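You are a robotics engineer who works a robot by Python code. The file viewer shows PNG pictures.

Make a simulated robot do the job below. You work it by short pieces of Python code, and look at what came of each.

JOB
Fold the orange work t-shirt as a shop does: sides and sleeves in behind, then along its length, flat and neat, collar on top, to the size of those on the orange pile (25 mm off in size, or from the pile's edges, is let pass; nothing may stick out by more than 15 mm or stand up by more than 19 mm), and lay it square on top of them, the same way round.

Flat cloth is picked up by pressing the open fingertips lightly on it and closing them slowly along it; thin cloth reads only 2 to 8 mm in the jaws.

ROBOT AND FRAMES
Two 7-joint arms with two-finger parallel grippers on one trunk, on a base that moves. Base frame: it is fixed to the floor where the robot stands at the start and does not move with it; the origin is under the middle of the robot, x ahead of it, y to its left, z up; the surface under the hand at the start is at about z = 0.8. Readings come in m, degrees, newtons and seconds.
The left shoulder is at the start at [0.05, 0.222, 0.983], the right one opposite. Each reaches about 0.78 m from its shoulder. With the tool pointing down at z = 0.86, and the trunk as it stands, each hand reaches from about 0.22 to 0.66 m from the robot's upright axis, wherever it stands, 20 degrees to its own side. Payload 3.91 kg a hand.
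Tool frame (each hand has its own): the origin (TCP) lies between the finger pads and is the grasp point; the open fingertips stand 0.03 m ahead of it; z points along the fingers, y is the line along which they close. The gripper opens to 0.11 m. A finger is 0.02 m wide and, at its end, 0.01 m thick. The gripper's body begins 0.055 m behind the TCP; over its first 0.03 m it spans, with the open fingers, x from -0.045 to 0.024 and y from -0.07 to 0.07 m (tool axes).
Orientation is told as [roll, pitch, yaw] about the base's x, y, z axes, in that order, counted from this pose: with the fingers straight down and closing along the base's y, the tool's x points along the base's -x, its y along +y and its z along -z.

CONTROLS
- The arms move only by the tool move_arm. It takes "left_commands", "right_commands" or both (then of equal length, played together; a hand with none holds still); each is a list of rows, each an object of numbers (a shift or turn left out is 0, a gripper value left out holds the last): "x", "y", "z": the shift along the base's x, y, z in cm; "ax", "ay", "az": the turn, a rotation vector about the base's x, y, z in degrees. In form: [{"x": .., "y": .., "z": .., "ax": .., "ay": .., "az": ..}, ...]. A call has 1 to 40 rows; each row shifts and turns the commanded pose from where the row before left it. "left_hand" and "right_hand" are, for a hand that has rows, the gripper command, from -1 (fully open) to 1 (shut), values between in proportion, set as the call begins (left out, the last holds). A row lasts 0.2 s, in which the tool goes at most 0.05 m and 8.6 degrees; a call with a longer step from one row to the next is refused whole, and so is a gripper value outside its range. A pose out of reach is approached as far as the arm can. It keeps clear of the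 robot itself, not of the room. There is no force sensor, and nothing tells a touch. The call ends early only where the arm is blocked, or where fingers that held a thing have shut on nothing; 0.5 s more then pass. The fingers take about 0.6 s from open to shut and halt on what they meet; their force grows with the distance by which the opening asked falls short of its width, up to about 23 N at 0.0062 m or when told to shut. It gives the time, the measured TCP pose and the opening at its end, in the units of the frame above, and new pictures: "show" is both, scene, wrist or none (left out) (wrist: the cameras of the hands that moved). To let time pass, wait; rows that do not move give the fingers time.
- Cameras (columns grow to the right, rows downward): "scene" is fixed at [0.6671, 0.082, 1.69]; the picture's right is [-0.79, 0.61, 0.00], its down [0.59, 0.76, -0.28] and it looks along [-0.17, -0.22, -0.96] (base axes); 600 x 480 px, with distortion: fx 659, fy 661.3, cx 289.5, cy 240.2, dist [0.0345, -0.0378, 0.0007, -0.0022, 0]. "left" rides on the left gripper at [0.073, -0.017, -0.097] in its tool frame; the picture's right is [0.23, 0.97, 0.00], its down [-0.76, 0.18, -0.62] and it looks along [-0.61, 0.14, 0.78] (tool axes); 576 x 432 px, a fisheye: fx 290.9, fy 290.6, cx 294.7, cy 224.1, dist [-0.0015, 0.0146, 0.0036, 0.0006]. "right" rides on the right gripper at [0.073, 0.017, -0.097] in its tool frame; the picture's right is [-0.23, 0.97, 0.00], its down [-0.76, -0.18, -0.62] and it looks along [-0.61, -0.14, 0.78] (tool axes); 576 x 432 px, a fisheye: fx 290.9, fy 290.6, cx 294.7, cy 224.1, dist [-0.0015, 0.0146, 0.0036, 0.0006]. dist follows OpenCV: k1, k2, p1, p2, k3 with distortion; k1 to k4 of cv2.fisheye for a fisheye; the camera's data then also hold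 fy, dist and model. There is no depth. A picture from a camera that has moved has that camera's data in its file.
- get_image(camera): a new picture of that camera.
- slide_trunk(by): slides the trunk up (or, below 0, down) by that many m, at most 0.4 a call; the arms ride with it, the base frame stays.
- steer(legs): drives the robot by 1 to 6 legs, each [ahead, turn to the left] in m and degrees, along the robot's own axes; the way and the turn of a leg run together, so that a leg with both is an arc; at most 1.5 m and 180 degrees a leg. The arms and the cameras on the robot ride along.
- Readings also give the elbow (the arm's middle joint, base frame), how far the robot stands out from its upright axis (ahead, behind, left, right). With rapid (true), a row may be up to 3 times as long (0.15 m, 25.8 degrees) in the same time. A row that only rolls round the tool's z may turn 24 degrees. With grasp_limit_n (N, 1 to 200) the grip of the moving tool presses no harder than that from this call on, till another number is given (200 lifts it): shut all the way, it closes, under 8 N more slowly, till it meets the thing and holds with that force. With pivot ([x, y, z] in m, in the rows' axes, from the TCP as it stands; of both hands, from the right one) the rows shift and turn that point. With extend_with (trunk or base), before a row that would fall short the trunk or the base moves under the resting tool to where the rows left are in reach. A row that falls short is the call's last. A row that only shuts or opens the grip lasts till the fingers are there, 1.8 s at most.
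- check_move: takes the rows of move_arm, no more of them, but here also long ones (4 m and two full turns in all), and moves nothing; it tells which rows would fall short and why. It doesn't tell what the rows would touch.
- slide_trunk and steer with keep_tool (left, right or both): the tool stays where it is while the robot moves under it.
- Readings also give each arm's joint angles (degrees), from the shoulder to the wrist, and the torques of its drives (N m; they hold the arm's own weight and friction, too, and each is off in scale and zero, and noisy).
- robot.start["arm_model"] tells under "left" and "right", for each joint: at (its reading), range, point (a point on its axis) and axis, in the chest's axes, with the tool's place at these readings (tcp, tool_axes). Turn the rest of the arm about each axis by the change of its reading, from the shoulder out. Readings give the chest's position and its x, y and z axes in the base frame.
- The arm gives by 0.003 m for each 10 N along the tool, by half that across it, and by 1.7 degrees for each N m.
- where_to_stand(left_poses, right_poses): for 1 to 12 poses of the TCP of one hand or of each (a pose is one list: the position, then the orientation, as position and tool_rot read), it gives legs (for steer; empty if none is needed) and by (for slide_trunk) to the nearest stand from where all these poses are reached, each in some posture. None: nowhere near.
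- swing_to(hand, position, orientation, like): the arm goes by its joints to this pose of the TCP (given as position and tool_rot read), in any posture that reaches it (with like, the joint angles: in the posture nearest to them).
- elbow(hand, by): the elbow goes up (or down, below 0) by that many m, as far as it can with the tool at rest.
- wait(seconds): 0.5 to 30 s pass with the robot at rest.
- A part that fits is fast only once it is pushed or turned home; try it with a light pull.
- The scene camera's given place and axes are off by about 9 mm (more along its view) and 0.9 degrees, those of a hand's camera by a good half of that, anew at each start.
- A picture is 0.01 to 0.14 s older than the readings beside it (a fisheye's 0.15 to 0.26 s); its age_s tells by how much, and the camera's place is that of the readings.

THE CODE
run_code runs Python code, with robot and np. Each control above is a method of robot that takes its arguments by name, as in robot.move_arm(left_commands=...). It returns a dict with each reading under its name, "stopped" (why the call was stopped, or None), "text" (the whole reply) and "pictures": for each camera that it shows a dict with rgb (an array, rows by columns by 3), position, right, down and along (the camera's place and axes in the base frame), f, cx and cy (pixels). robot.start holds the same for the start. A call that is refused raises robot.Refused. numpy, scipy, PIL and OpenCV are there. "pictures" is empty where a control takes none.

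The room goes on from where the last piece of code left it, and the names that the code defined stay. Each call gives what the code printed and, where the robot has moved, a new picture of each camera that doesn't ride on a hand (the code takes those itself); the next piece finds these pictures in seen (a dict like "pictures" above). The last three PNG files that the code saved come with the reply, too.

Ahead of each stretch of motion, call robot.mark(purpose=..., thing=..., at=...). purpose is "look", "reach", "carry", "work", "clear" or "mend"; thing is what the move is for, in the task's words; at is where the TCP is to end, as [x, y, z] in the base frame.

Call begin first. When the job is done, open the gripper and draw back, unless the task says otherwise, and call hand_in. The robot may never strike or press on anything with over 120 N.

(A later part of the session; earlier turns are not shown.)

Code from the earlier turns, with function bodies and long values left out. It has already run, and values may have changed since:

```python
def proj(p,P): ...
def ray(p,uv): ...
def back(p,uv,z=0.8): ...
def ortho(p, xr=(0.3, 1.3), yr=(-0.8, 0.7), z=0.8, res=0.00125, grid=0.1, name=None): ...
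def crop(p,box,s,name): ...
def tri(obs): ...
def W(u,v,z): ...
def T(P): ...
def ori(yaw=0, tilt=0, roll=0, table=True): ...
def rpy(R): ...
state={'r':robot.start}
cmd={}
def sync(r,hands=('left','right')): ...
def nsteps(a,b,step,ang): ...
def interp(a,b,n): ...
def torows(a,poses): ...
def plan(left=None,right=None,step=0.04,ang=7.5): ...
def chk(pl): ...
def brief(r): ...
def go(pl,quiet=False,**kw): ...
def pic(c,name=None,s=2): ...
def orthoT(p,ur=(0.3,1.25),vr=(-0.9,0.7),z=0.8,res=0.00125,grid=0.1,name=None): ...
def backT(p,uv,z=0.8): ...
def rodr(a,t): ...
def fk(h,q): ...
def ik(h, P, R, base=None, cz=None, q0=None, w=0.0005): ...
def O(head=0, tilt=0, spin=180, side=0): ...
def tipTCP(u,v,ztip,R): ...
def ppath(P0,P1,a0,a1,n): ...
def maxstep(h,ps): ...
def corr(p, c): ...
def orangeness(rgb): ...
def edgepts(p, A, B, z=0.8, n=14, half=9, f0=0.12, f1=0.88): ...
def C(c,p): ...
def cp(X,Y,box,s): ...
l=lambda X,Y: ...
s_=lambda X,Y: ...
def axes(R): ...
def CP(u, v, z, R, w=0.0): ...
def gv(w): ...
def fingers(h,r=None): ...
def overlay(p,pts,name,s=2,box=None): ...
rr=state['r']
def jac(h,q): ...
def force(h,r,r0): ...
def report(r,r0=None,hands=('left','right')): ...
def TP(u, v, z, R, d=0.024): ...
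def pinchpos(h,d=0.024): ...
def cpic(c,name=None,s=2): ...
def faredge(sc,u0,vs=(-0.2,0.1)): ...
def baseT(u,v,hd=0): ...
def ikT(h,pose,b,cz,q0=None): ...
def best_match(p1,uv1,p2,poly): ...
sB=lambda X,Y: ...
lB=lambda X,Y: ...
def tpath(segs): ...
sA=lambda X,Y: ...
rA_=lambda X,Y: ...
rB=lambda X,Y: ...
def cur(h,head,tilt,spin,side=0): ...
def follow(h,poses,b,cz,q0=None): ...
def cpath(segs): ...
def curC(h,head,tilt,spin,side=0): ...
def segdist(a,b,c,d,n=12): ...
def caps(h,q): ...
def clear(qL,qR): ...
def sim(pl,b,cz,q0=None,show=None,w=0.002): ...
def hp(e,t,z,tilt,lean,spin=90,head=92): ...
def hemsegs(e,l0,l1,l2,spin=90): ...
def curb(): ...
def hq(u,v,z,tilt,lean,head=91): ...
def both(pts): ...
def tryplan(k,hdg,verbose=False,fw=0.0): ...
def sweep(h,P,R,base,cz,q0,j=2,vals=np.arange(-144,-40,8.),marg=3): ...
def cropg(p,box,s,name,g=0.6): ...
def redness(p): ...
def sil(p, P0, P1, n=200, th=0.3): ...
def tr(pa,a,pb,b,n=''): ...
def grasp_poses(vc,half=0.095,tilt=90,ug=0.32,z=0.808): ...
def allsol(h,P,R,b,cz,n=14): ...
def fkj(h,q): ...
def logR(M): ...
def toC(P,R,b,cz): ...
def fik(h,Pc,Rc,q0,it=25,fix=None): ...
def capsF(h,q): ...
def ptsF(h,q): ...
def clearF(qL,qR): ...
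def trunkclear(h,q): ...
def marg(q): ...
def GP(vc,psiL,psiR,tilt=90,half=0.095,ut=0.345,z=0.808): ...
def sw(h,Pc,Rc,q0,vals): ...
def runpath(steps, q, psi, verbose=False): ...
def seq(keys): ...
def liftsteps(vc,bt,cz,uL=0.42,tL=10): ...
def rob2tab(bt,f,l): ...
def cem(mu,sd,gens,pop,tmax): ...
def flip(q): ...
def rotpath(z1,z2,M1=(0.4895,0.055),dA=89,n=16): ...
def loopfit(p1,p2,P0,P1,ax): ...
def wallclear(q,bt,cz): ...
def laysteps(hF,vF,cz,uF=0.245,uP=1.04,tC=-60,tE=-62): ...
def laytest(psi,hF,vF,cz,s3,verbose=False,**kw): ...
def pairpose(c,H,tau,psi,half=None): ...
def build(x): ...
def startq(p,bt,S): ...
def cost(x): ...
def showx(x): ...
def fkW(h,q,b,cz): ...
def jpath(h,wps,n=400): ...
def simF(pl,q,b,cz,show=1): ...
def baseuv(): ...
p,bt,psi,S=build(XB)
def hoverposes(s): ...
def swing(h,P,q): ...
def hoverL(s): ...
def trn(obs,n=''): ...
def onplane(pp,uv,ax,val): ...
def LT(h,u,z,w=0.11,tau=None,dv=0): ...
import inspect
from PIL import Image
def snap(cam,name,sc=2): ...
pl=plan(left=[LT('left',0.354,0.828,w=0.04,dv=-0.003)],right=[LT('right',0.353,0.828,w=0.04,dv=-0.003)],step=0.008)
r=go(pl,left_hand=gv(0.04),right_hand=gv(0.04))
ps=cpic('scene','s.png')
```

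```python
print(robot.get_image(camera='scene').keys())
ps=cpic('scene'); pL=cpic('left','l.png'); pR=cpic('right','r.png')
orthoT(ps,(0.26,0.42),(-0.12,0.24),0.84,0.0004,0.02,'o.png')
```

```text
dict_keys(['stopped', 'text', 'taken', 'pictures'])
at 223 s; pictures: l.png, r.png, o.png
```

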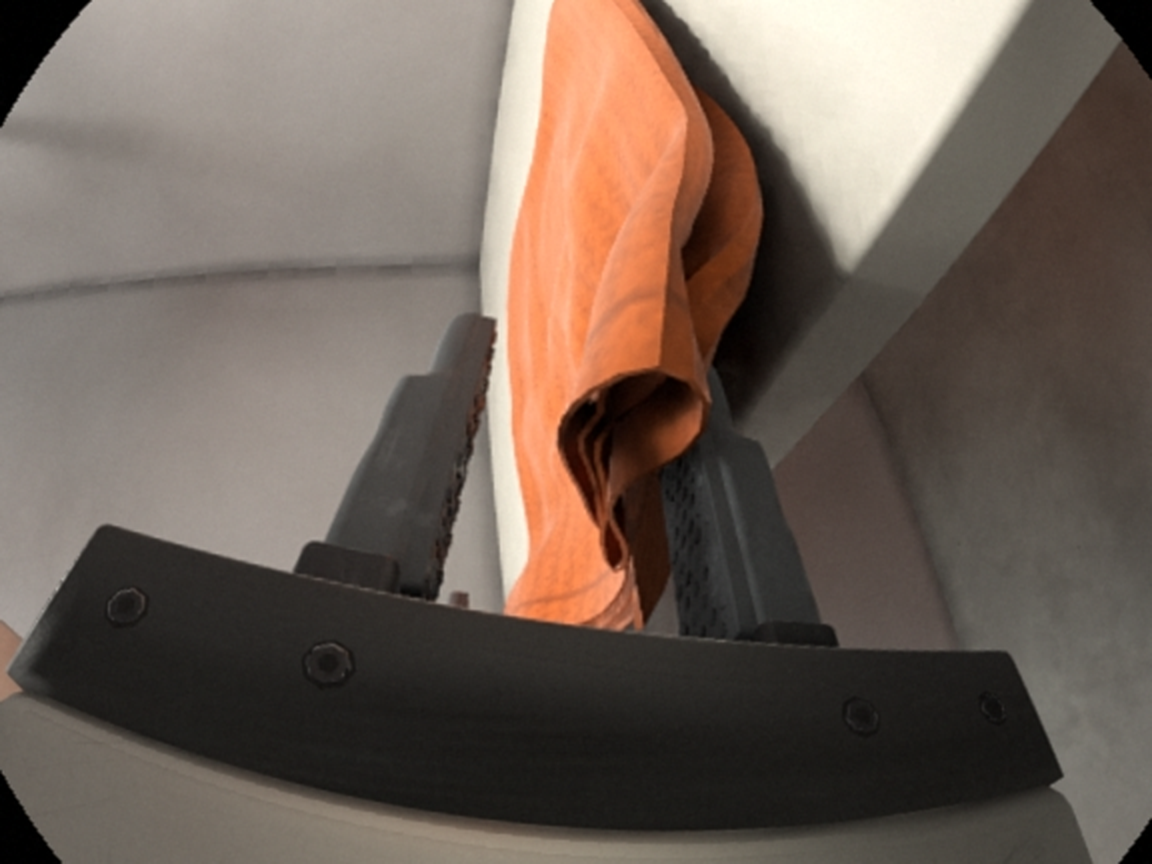

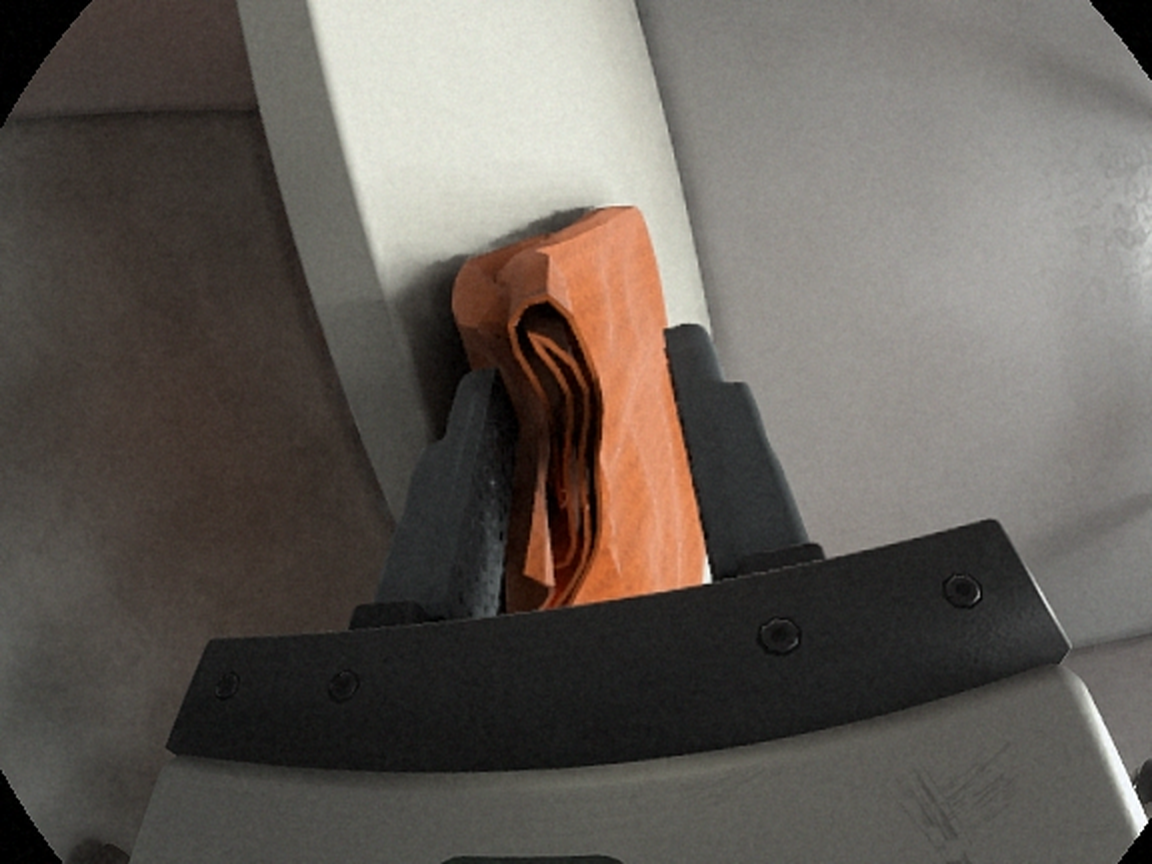

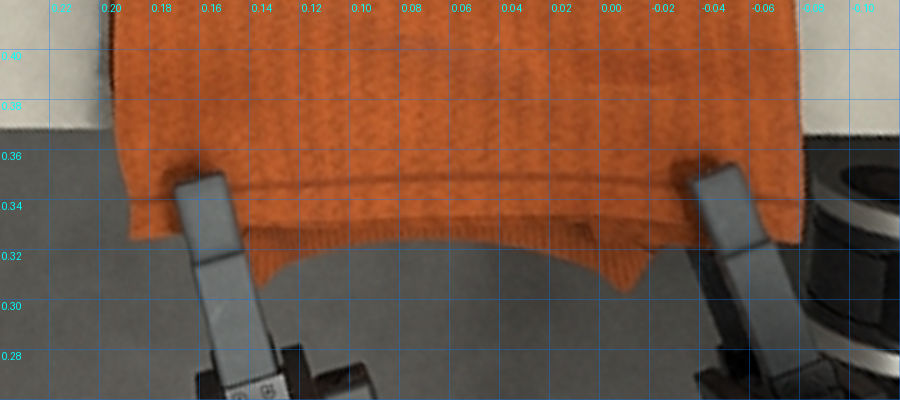

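```python
r=go({h:[cmd[h]] for h in ('left','right')},left_hand=1,right_hand=1)
report(r)
import time; time.sleep(0.4)
ps=cpic('scene'); pL=cpic('left','l.png'); pR=cpic('right','r.png')
orthoT(ps,(0.26,0.42),(-0.12,0.24),0.85,0.0004,0.02,'o.png')
for h in ('left','right'): print(h,pinchpos(h,0.018).round(4),pinchpos(h,0.03).round(4))
```

```text
t 224.5 stopped None base [-0.0196, -0.3543, 74.6] chest z 1.1747
  left uvz [ 0.3314 -0.0458  0.8538] rot [-77.4, -4.9, 100.8] w 0.0062 q [29.0, -3.0, -81.8, 81.6, -26.8, -20.7, 142.1] tq [5.18, -8.79, 3.64, 7.42, -0.22, 0.81, -0.07]
  right uvz [0.3291 0.1539 0.8534] rot [78.7, 3.0, -84.0] w 0.0062 q [72.3, 6.2, -124.2, 58.9, 35.1, -108.2, -128.3] tq [13.82, -0.26, 3.74, -1.73, -0.72, -0.75, 0.0]
left err mm [ 0.3  0.6 -0. ] w 0.0062 F    right err mm [ 0.3 -0.1 -0.2] w 0.0062 F    
left [ 0.3475 -0.0402  0.85  ] [ 0.3585 -0.0361  0.8475]
right [0.3458 0.1587 0.85  ] [0.3572 0.1618 0.8476]
at 225 s; pictures: scene, l.png, r.png, o.png
```

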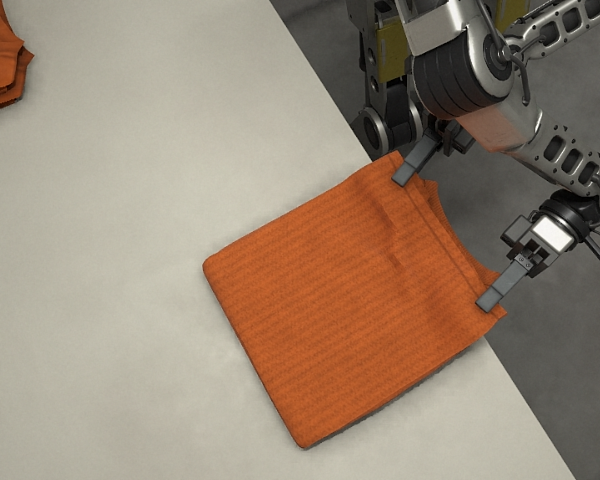

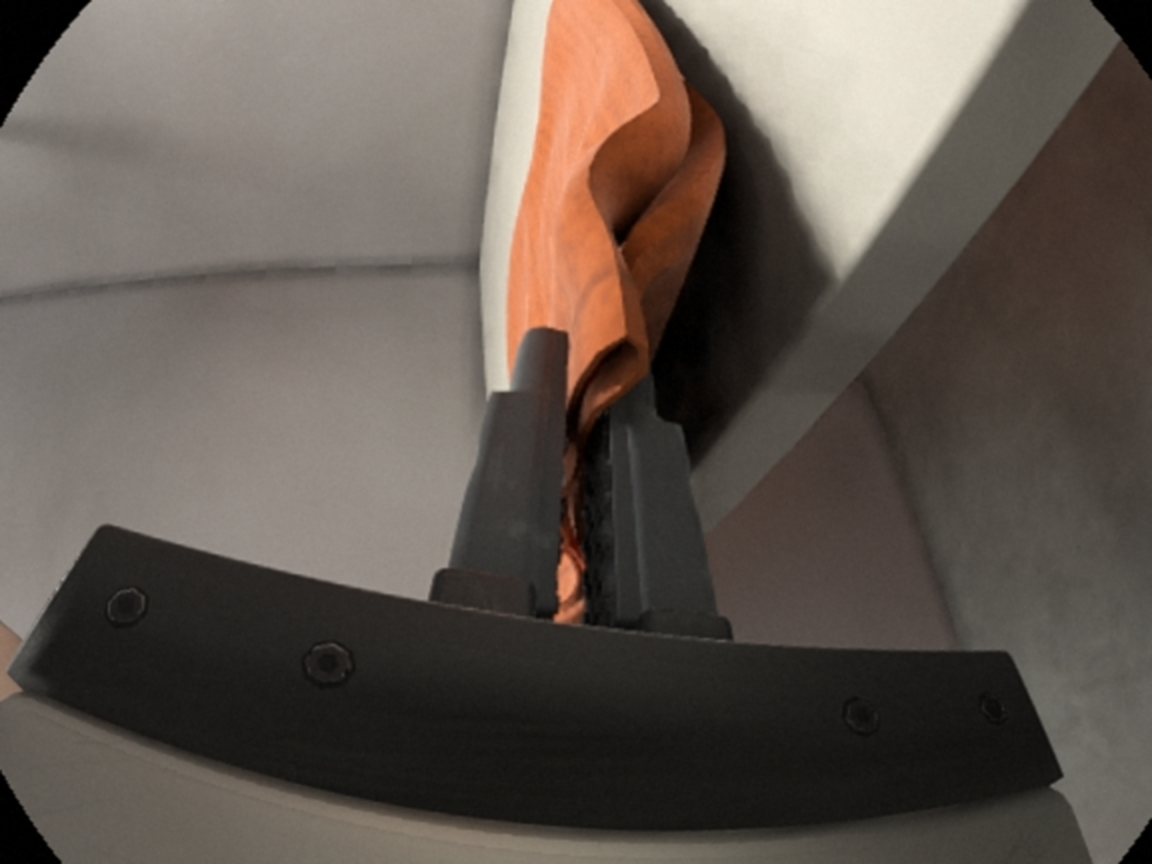

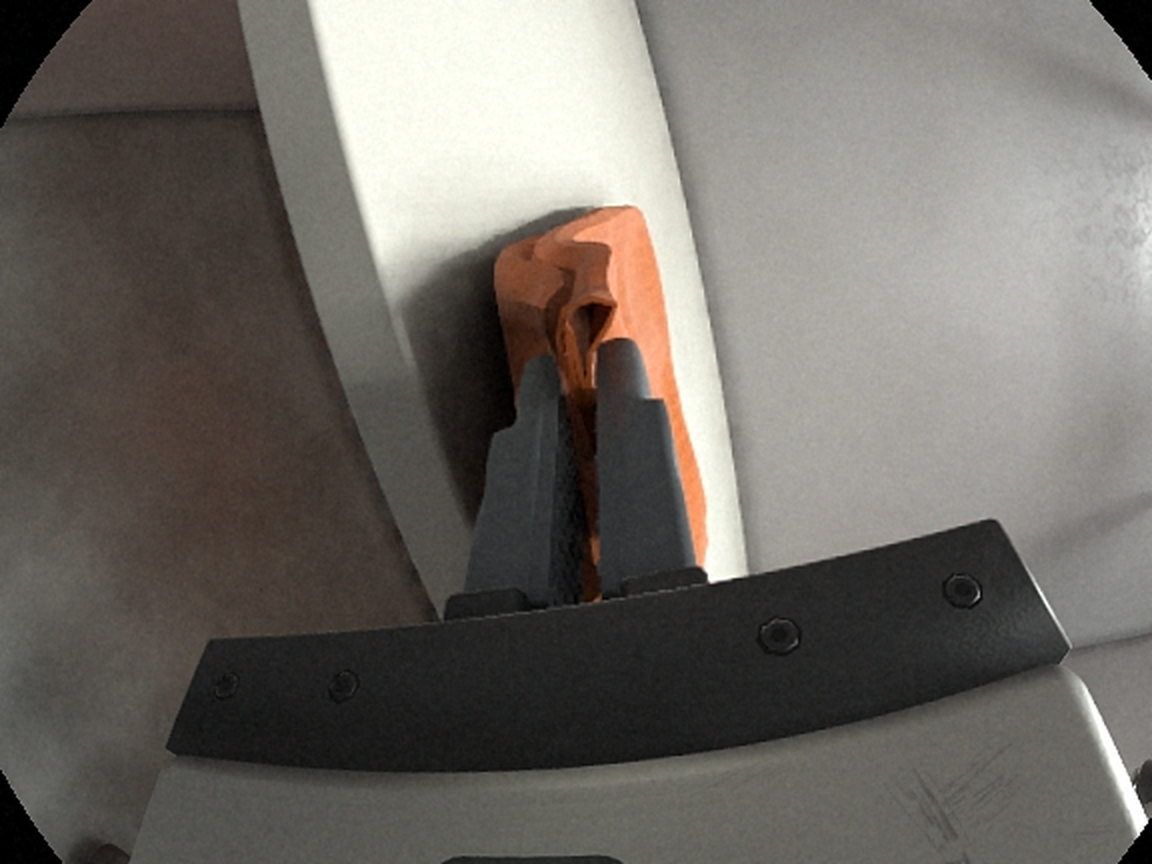

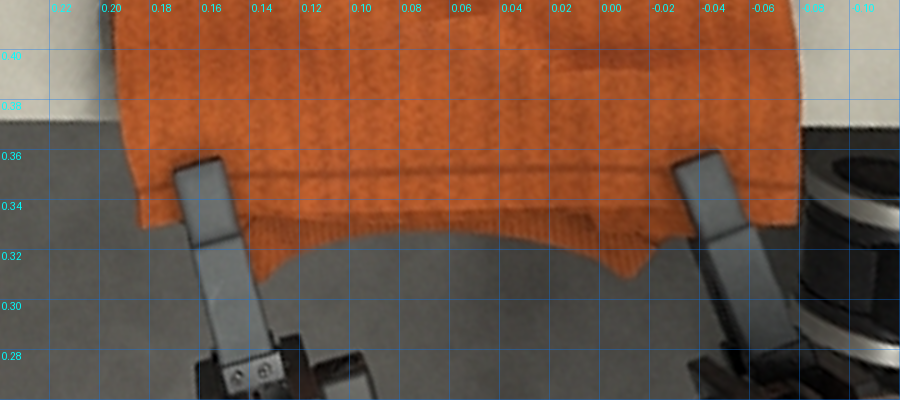

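```python
HALF=0.0995
b,cz=curb(); bt=(*baseuv(),) ; print(b,cz,bt)
q0={h:np.array(state['r'][h+'_joints']) if h+'_joints' in state['r'] else None for h in ('left','right')}
print([k for k in state['r'].keys()])
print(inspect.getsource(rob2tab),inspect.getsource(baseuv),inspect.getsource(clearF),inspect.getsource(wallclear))
```

```text
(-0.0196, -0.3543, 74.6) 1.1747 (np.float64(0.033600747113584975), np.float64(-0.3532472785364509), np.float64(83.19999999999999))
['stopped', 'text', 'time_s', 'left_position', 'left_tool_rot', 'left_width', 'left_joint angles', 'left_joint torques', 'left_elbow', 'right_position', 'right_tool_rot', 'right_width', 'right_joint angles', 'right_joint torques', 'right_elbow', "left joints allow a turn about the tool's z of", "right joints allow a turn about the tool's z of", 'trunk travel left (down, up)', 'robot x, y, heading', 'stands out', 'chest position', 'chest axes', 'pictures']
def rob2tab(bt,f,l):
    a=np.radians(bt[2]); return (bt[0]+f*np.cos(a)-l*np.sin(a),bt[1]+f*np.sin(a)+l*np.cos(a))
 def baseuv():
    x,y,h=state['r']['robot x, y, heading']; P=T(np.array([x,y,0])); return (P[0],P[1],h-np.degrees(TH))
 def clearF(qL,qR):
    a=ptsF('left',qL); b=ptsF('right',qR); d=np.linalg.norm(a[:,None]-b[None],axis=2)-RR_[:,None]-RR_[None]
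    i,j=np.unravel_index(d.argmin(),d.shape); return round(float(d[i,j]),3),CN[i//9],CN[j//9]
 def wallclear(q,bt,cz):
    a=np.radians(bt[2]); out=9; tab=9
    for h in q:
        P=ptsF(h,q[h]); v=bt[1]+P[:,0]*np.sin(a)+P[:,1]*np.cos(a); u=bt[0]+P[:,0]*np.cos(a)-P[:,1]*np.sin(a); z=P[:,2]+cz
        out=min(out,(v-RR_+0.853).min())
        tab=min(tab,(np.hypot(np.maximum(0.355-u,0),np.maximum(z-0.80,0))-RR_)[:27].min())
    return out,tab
at 225 s; pictures: none, as the robot has not moved
```

```python
def curq(): return {h:np.array(state['r'][h+'_joint angles'],float) for h in ('left','right')}
def pairplan(keys,step=0.035,ang=6.5):
    # keys: list of (c,H,tau); first is the present state; fine interpolation of the pair as one body
    out={'left':[],'right':[]}
    for a,b_ in zip(keys[:-1],keys[1:]):
        A=np.r_[a[0],a[1],a[2]]; B=np.r_[b_[0],b_[1],b_[2]]
        for n in range(1,40):
            Ps=[pairpose(x[:3],x[3],x[4],psi) for x in (A+(B-A)*j/n for j in range(n+1))]
            md=max(np.linalg.norm(p1[h][0]-p0[h][0]) for p0,p1 in zip(Ps[:-1],Ps[1:]) for h in out)
            ma=max(np.degrees((p1[h][1]*p0[h][1].inv()).magnitude()) for p0,p1 in zip(Ps[:-1],Ps[1:]) for h in out)
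            if md<=step and ma<=ang: break
        for p in Ps[1:]:
            for h in out: out[h].append(p[h])
    return out
K0=((0.3467,0.0593,0.85),0.3,77.5)
P0=pairpose(*K0,psi)
for h in P0: print(h,(T(P0[h][0]-cmd[h][0])*1000).round(1),np.degrees((P0[h][1]*cmd[h][1].inv()).magnitude()).round(2))
cc=rob2tab(bt,0.58,-0.09); print(cc)
keys=[K0,((0.338,0.057,0.95),0,51),((0.275,0.03,1.15),-19,8),((0.20,0.10,1.175),-42,-5),((0.23,0.19,1.164),-66,-13),((*cc,1.19),-90,-45)]
pl=pairplan(keys,0.04,7.5)
print(len(pl['left']))
qE=simF(pl,curq(),b,cz,show=2)
chk({h:pl[h][:40] for h in pl})
```

```text
right [ 0.4 -0.   0.2] 0.58
left [-0.3 -0.1 -0.2] 0.58
(np.float64(0.19164194446094396), np.float64(0.21201635901775534))
25
0 L [39, -2, -88, 88, -13, -33, 139] R [77, 11, -119, 69, 38, -108, -127] {'left': 0, 'right': 0} {'left': [0.33, -0.05, 0.88], 'right': [0.33, 0.15, 0.88]} {'left': 0.824, 'right': 0.823} (0.034, 'body', 'fore') 0.09
2 L [55, -5, -90, 96, 11, -53, 131] R [85, 20, -111, 83, 44, -106, -128] {'left': 0, 'right': 0} {'left': [0.33, -0.05, 0.93], 'right': [0.33, 0.15, 0.93]} {'left': 0.897, 'right': 0.896} (0.03, 'body', 'fore') 0.11
4 L [68, -8, -85, 100, 33, -68, 122] R [91, 27, -102, 89, 54, -107, -130] {'left': 0, 'right': 0} {'left': [0.31, -0.05, 0.99], 'right': [0.32, 0.15, 0.99]} {'left': 0.954, 'right': 0.954} (0.024, 'body', 'fore') 0.12
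6 L [79, -10, -78, 101, 53, -81, 112] R [95, 31, -92, 90, 64, -109, -129] {'left': 0, 'right': 0} {'left': [0.29, -0.06, 1.05], 'right': [0.32, 0.14, 1.05]} {'left': 1.01, 'right': 1.01} (0.025, 'body', 'fore') 0.12
8 L [90, -12, -71, 97, 68, -93, 102] R [99, 34, -83, 90, 74, -111, -125] {'left': 0, 'right': 0} {'left': [0.26, -0.06, 1.11], 'right': [0.31, 0.13, 1.11]} {'left': 1.067, 'right': 1.067} (0.033, 'body', 'fore') 0.12
10 L [100, -15, -65, 90, 79, -105, 93] R [103, 36, -75, 88, 82, -112, -120] {'left': 0, 'right': 0} {'left': [0.24, -0.07, 1.17], 'right': [0.3, 0.12, 1.17]} {'left': 1.12, 'right': 1.12} (0.047, 'body', 'fore') 0.11
12 L [100, -5, -63, 95, 82, -108, 74] R [103, 31, -74, 79, 82, -111, -110] {'left': 0, 'right': 0} {'left': [0.18, -0.03, 1.18], 'right': [0.29, 0.15, 1.18]} {'left': 1.12, 'right': 1.12} (0.07, 'body', 'fore') 0.12
14 L [100, 4, -62, 97, 83, -110, 54] R [104, 26, -73, 72, 80, -108, -100] {'left': 0, 'right': 0} {'left': [0.13, 0.02, 1.19], 'right': [0.26, 0.17, 1.19]} {'left': 1.12, 'right': 1.12} (0.092, 'body', 'fore') 0.15
16 L [99, 6, -64, 88, 79, -105, 30] R [103, 25, -74, 65, 77, -105, -95] {'left': 0, 'right': 0} {'left': [0.13, 0.08, 1.19], 'right': [0.29, 0.2, 1.19]} {'left': 1.12, 'right': 1.12} (0.103, 'body', 'fore') 0.21
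18 L [98, 6, -66, 76, 76, -98, 6] R [103, 24, -74, 58, 73, -101, -88] {'left': 0, 'right': 0} {'left': [0.14, 0.14, 1.18], 'right': [0.32, 0.23, 1.18]} {'left': 1.12, 'right': 1.12} (0.109, 'body', 'wr') 0.23
20 L [99, 10, -68, 81, 71, -95, -3] R [101, 30, -73, 72, 70, -97, -72] {'left': 0, 'right': 0} {'left': [0.12, 0.16, 1.19], 'right': [0.31, 0.22, 1.19]} {'left': 1.12, 'right': 1.12} (0.109, 'body', 'wr') 0.24
22 L [99, 15, -69, 87, 66, -89, -12] R [100, 34, -72, 83, 64, -94, -55] {'left': 0, 'right': 0} {'left': [0.1, 0.18, 1.2], 'right': [0.3, 0.21, 1.2]} {'left': 1.12, 'right': 1.12} (0.109, 'body', 'wr') 0.24
24 L [97, 21, -70, 92, 61, -80, -21] R [100, 35, -74, 93, 55, -94, -39] {'left': 0, 'right': 0} {'left': [0.09, 0.2, 1.2], 'right': [0.29, 0.2, 1.2]} {'left': 1.12, 'right': 1.12} (0.109, 'body', 'wr') 0.25
25 rows: every row is in reach
at 227 s; pictures: scene
```

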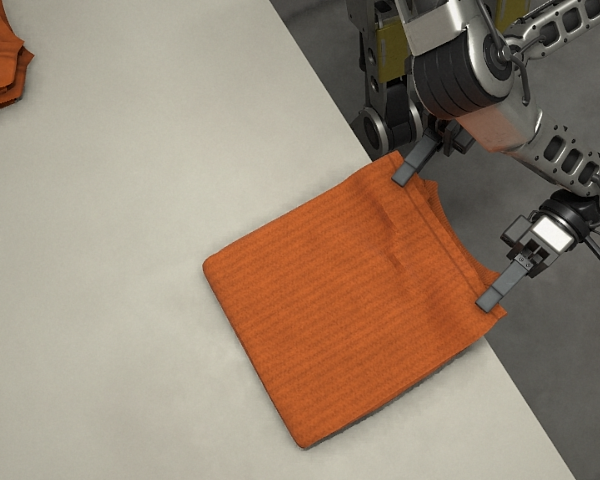

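```python
pl=pairplan(keys[:3],0.028,6.0)
print(len(pl['left']))
robot.mark(purpose='carry',thing='folded orange work t-shirt',at=list(map(float,pl['right'][-1][0])))
r=go(pl)
report(r)
time.sleep(0.5)
ps=cpic('scene','s.png'); pL=cpic('left','l.png'); pR=cpic('right','r.png')
```

```text
14
t 230.6 stopped None base [-0.0196, -0.3543, 74.6] chest z 1.1748
  left uvz [ 0.2379 -0.0685  1.1673] rot [-8.1, -19.5, 64.9] w 0.006 q [106.4, -13.6, -69.7, 90.7, 86.0, -99.7, 93.5] tq [6.99, 2.12, 6.72, -2.64, -0.34, 0.29, -0.1]
  right uvz [0.3039 0.1205 1.1671] rot [8.4, 15.0, -115.4] w 0.0062 q [112.9, 38.0, -89.7, 89.2, 90.5, -104.8, -119.7] tq [12.11, -0.84, 6.6, -2.54, -0.52, 0.11, 0.02]
left err mm [-0.5  0.6  0.6] w 0.006 F    right err mm [ 0.3  0.  -0.1] w 0.0062 F
at 232 s; pictures: scene, s.png, l.png, r.png
```

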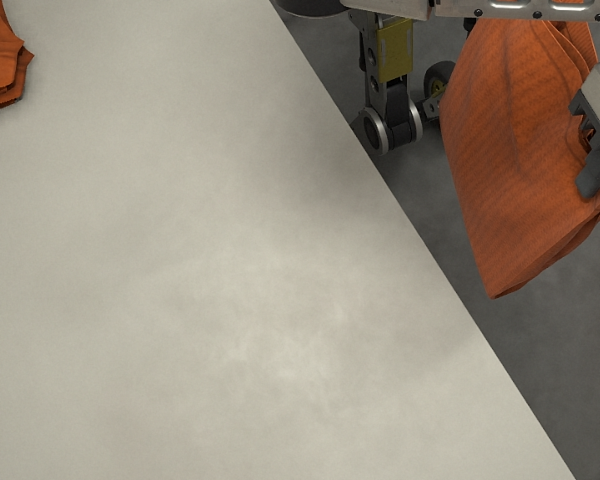

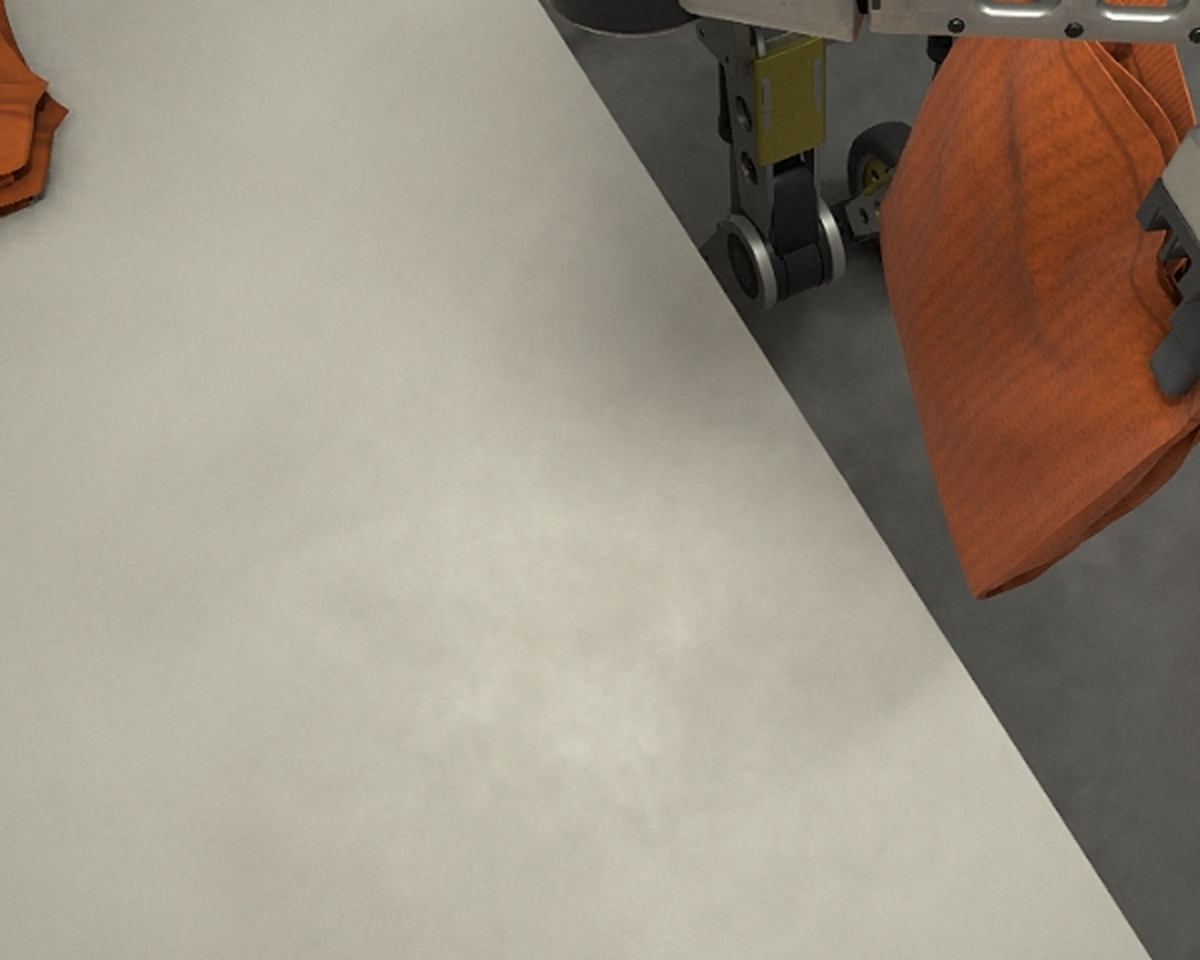

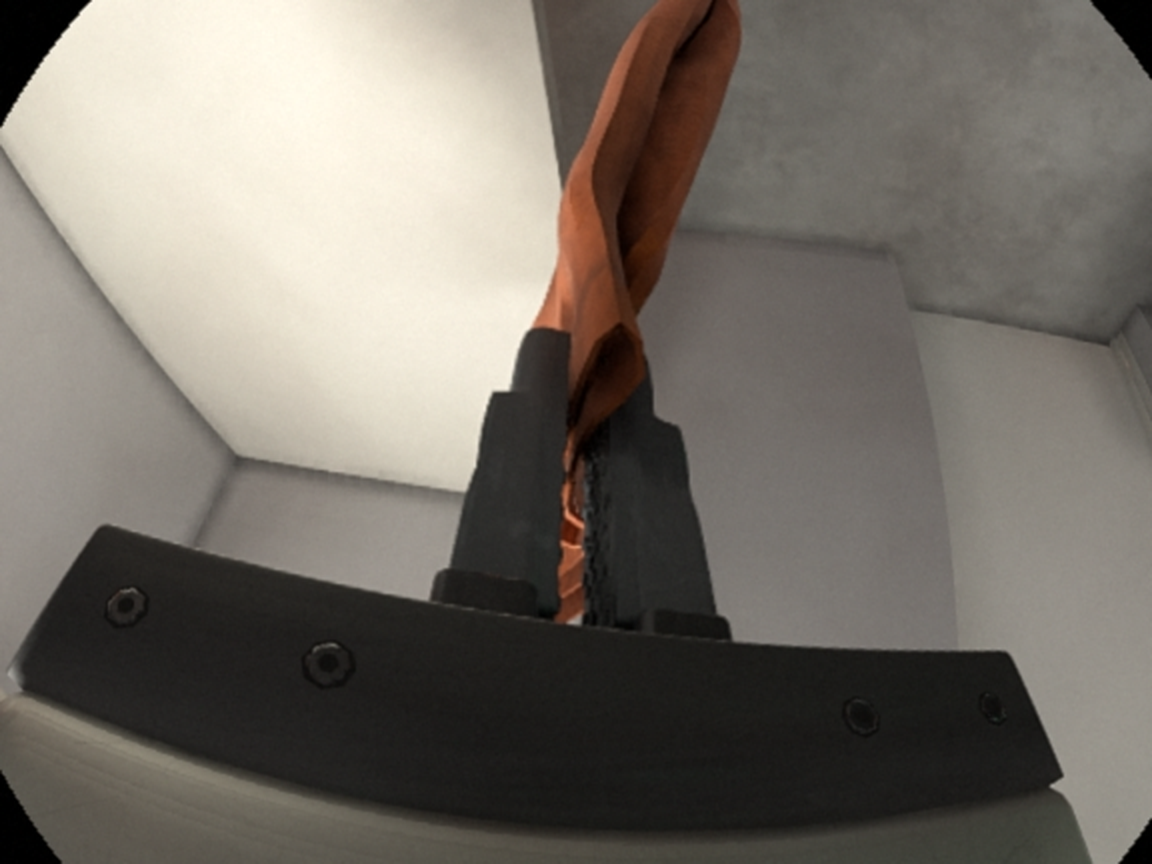

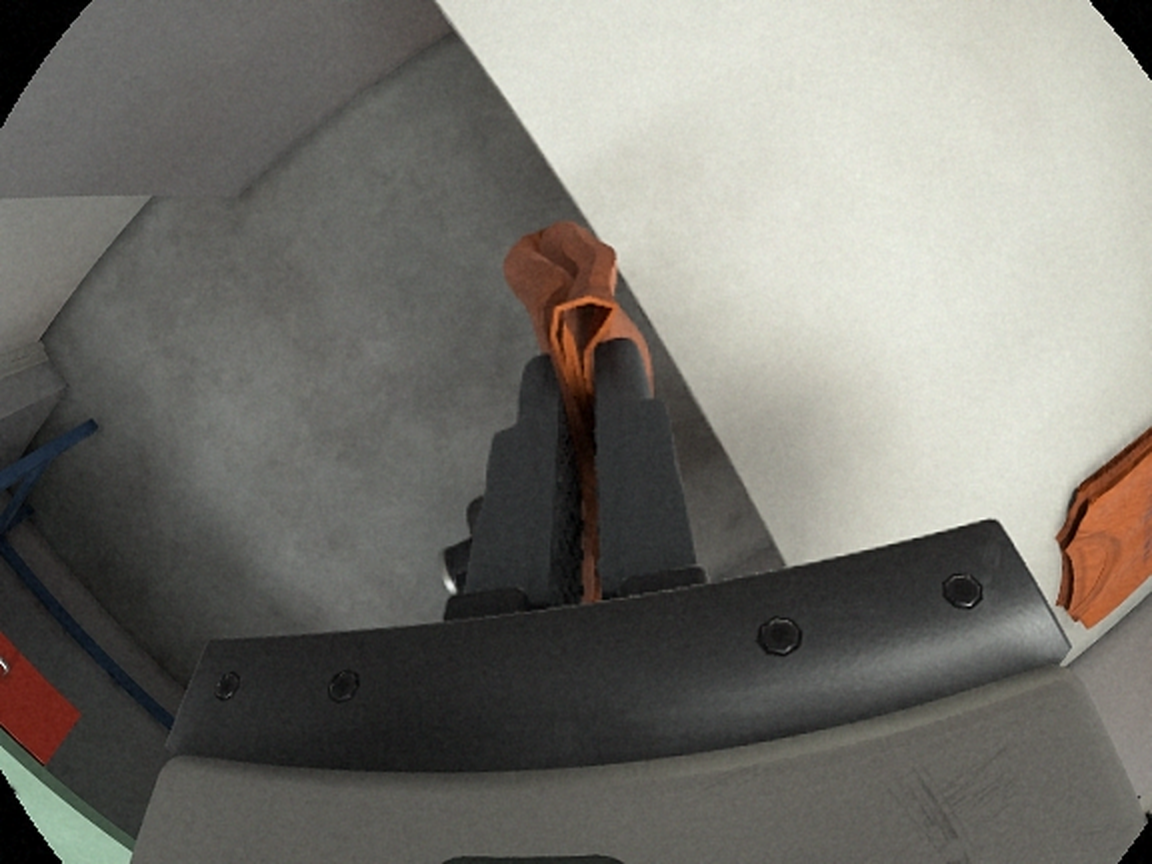

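```python
for z in (0.80,0.82,0.84,0.86): print(z,onplane(ps,(980,597),2,z),onplane(ps,(881,222),2,z))
trn([(ps,(980,597)),(pR,(560,224))],'corner +v')
pl=pairplan(keys[2:],0.028,6.0)
print(len(pl['left']))
qE=simF(pl,curq(),b,cz,show=3)
chk(pl)
```

```text
0.8 [0.3189 0.1567 0.8   ] [ 0.2217 -0.1143  0.8   ]
0.82 [0.3262 0.1572 0.82  ] [ 0.2312 -0.1077  0.82  ]
0.84 [0.3336 0.1577 0.84  ] [ 0.2408 -0.1011  0.84  ]
0.86 [0.3409 0.1582 0.86  ] [ 0.2503 -0.0946  0.86  ]
corner +v [0.3342 0.1566 0.8417] [[-0.5, -0.7], [-0.4, -0.6]]
18
0 L [105, -9, -69, 92, 86, -100, 88] R [112, 35, -89, 85, 91, -104, -116] {'left': 0, 'right': 0} {'left': [0.22, -0.06, 1.17], 'right': [0.3, 0.13, 1.17]} {'left': 1.12, 'right': 1.12} (0.058, 'body', 'fore') 0.11
3 L [105, 0, -68, 96, 88, -103, 68] R [112, 30, -88, 77, 91, -102, -106] {'left': 0, 'right': 0} {'left': [0.17, -0.01, 1.18], 'right': [0.28, 0.15, 1.18]} {'left': 1.12, 'right': 1.12} (0.082, 'body', 'fore') 0.13
6 L [104, 7, -68, 94, 86, -103, 45] R [112, 27, -88, 69, 90, -99, -97] {'left': 0, 'right': 0} {'left': [0.13, 0.04, 1.19], 'right': [0.28, 0.18, 1.19]} {'left': 1.12, 'right': 1.12} (0.101, 'body', 'fore') 0.18
9 L [102, 7, -70, 81, 82, -97, 16] R [110, 26, -89, 61, 86, -96, -90] {'left': 0, 'right': 0} {'left': [0.13, 0.12, 1.18], 'right': [0.31, 0.21, 1.18]} {'left': 1.12, 'right': 1.12} (0.109, 'body', 'wr') 0.23
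12 L [102, 10, -72, 80, 76, -92, -1] R [110, 30, -89, 70, 82, -89, -72] {'left': 0, 'right': 0} {'left': [0.12, 0.16, 1.19], 'right': [0.31, 0.22, 1.19]} {'left': 1.12, 'right': 1.12} (0.109, 'body', 'wr') 0.24
15 L [102, 17, -74, 88, 69, -84, -12] R [111, 35, -89, 85, 73, -85, -49] {'left': 0, 'right': 0} {'left': [0.1, 0.18, 1.2], 'right': [0.3, 0.21, 1.2]} {'left': 1.12, 'right': 1.12} (0.109, 'body', 'wr') 0.24
17 L [101, 22, -75, 92, 64, -77, -20] R [112, 36, -91, 93, 64, -85, -34] {'left': 0, 'right': 0} {'left': [0.09, 0.2, 1.2], 'right': [0.29, 0.2, 1.2]} {'left': 1.12, 'right': 1.12} (0.109, 'body', 'wr') 0.25
18 rows: every row is in reach
at 235 s; pictures: scene
```

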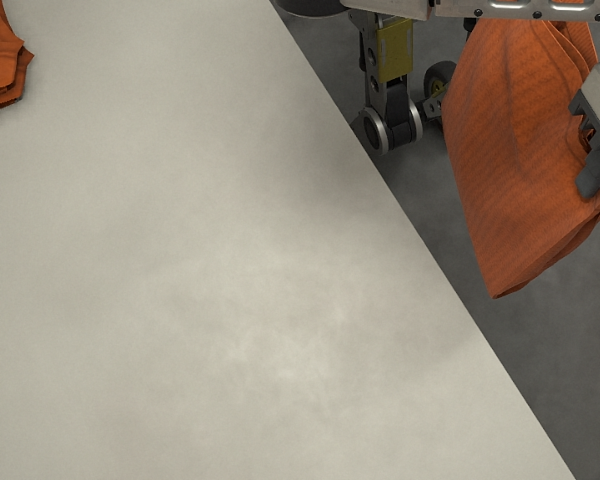

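```python
robot.mark(purpose='carry',thing='folded orange work t-shirt',at=list(map(float,pl['right'][-1][0])))
r=go(pl)
report(r)
time.sleep(0.3)
ps=cpic('scene'); pL=cpic('left','l.png'); pR=cpic('right','r.png')
print(r['left_elbow'],r['right_elbow'],r['stands out'])
```

```text
t 238.8 stopped None base [-0.0196, -0.3543, 74.6] chest z 1.1741
  left uvz [0.0857 0.2002 1.2022] rot [47.2, -13.6, -23.2] w 0.006 q [104.3, 23.1, -79.3, 93.0, 66.1, -74.7, -18.9] tq [9.99, 0.1, 7.09, -1.66, -0.61, 0.64, -0.13]
  right uvz [0.2861 0.1997 1.2017] rot [-45.6, 10.6, 160.6] w 0.0062 q [112.9, 36.6, -91.4, 93.7, 65.1, -85.6, -34.1] tq [12.69, -0.92, 7.41, -2.93, -0.82, 0.15, -0.04]
left err mm [-0.2  0.1  0.2] w 0.006 F    right err mm [-0.4 -0.  -0.6] w 0.0062 F    
[-0.244, 0.041, 1.247] [0.425, -0.182, 1.271] [0.61, 0.29, 0.38, 0.44]
at 240 s; pictures: scene, l.png, r.png
```

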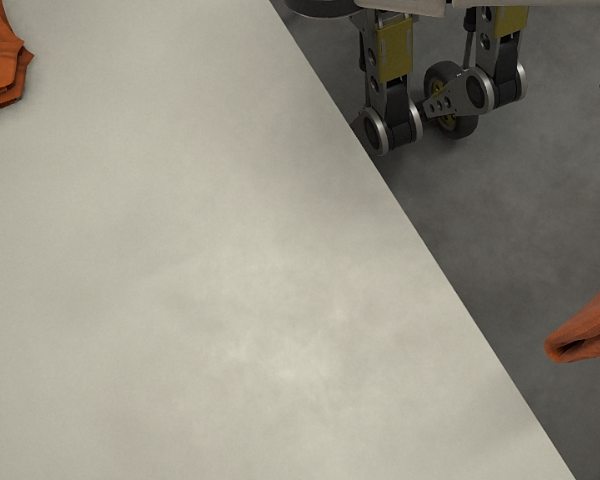

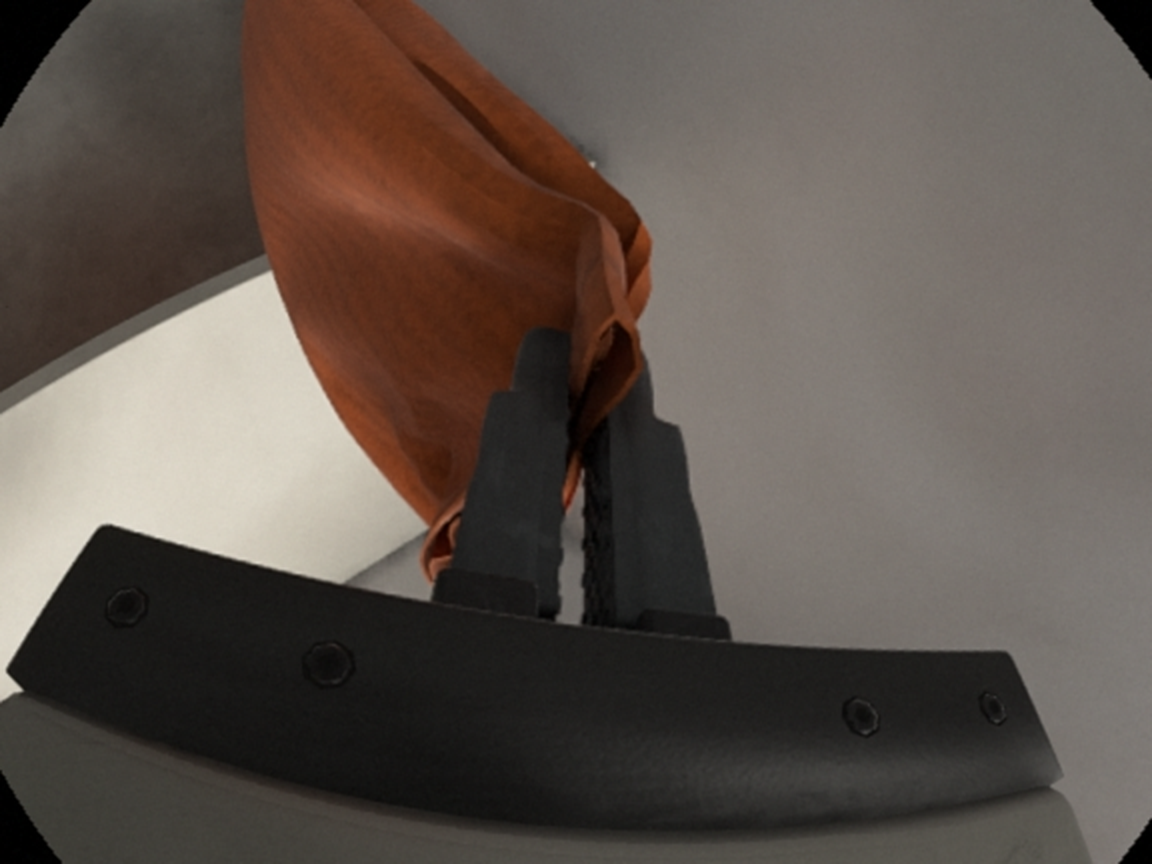

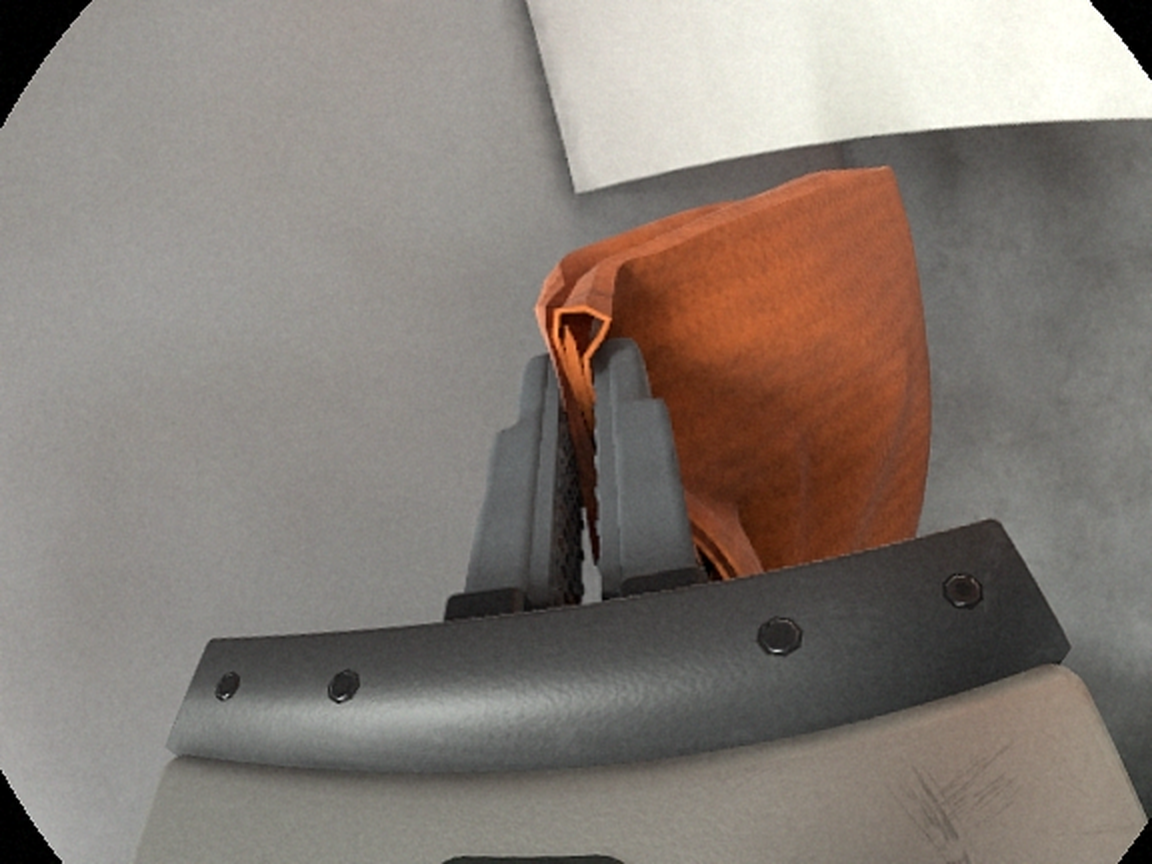

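```python
def zoom(p,box,name,s=6,gain=1.0):
    im=Image.fromarray(np.clip(p['rgb'].astype(float)*gain,0,255).astype(np.uint8)).crop([x//2 for x in box]); im=im.resize((im.width*s,im.height*s),Image.BICUBIC); im.save(name)
zoom(pL,(340,380,660,640),'l.png',6,1.8); zoom(pR,(500,380,860,640),'r.png',6,1.5)
# where would flat-held features project?
def feat(c,H,tau,v,s):
    # s: distance behind the pinch line along the cloth, v: lateral from centre (toward right hand +)
    a=np.radians(H); t=np.radians(tau)
    f=np.array([np.cos(a)*np.sin(t),np.sin(a)*np.sin(t),-np.cos(t)]); l=np.array([-np.sin(a),np.cos(a),0])
    return W(*(np.array(c)+v*l-s*f))
for nm,v,s in (('tipR',0.077,0.039),('tipL',-0.071,0.039),('neckmid',0,0.019),('hemmid',0,0.010)):
    X=feat(*keys[-1],v,s); print(nm,(proj(pL,X)*2).round(),(proj(pR,X)*2).round())
```

```text
tipR [497. 690.] [603. 573.]
tipL [536. 606.] [691. 882.]
neckmid [517. 607.] [660. 732.]
hemmid [520. 583.] [659. 710.]
at 240 s; pictures: l.png, r.png
```

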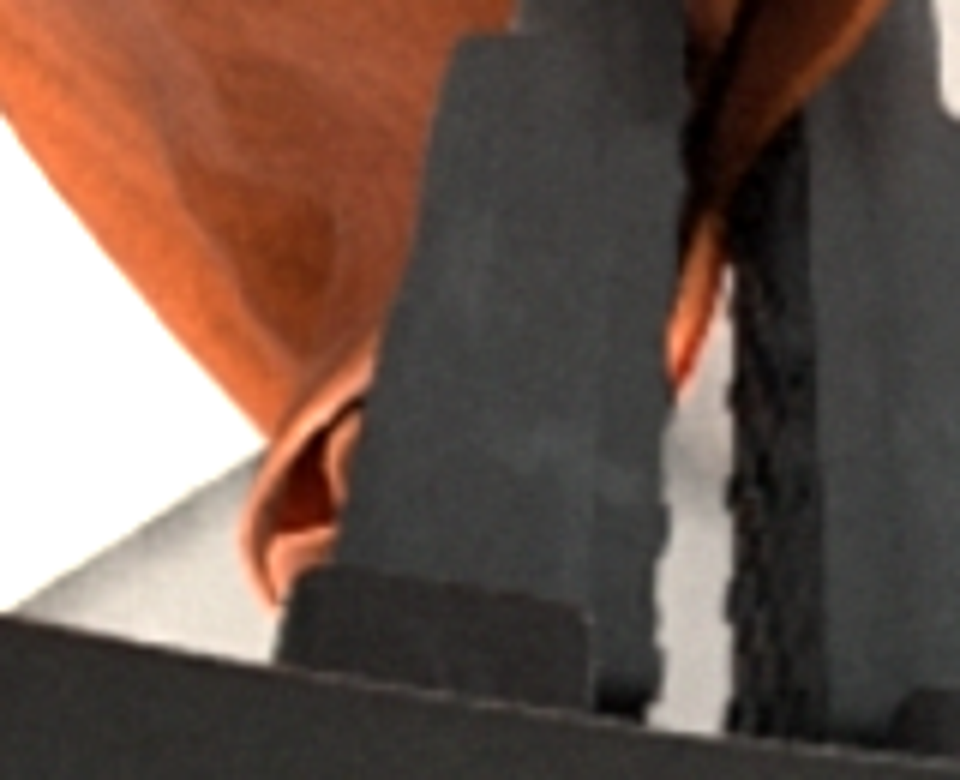

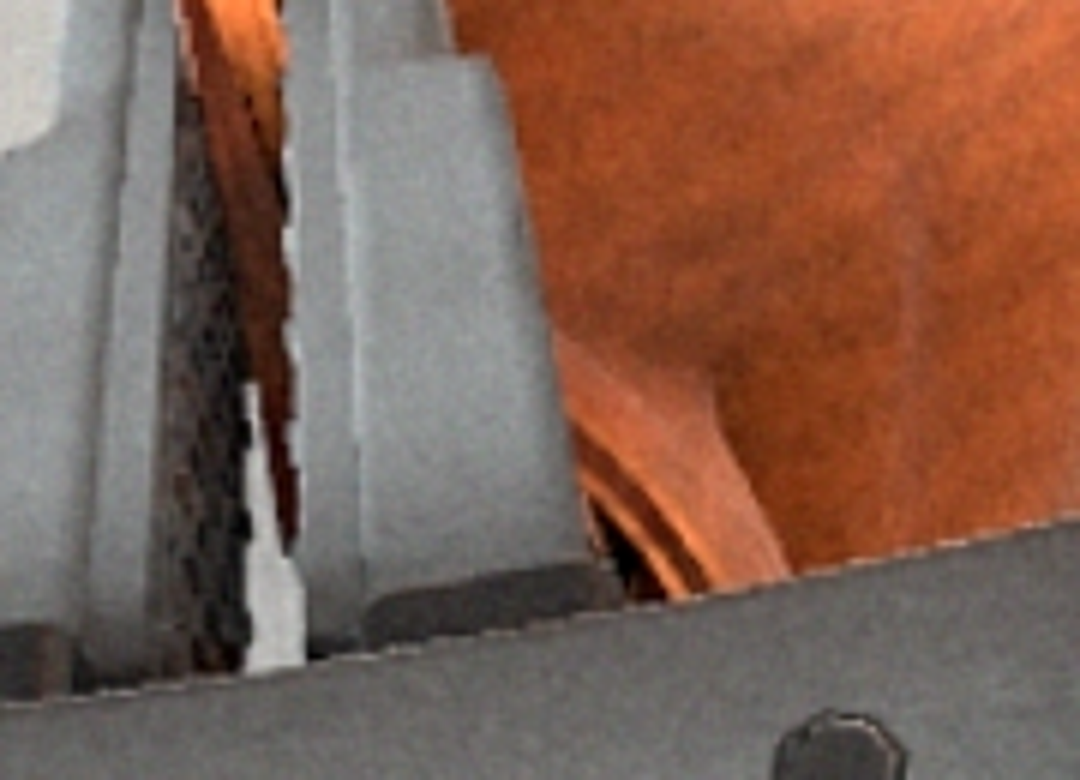

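```python
ps=cpic('scene','s.png'); pR=cpic('right','r.png')
print(keys[-1])
```

```text
((np.float64(0.19164194446094396), np.float64(0.21201635901775534), 1.19), -90, -45)
at 240 s; pictures: s.png, r.png
```

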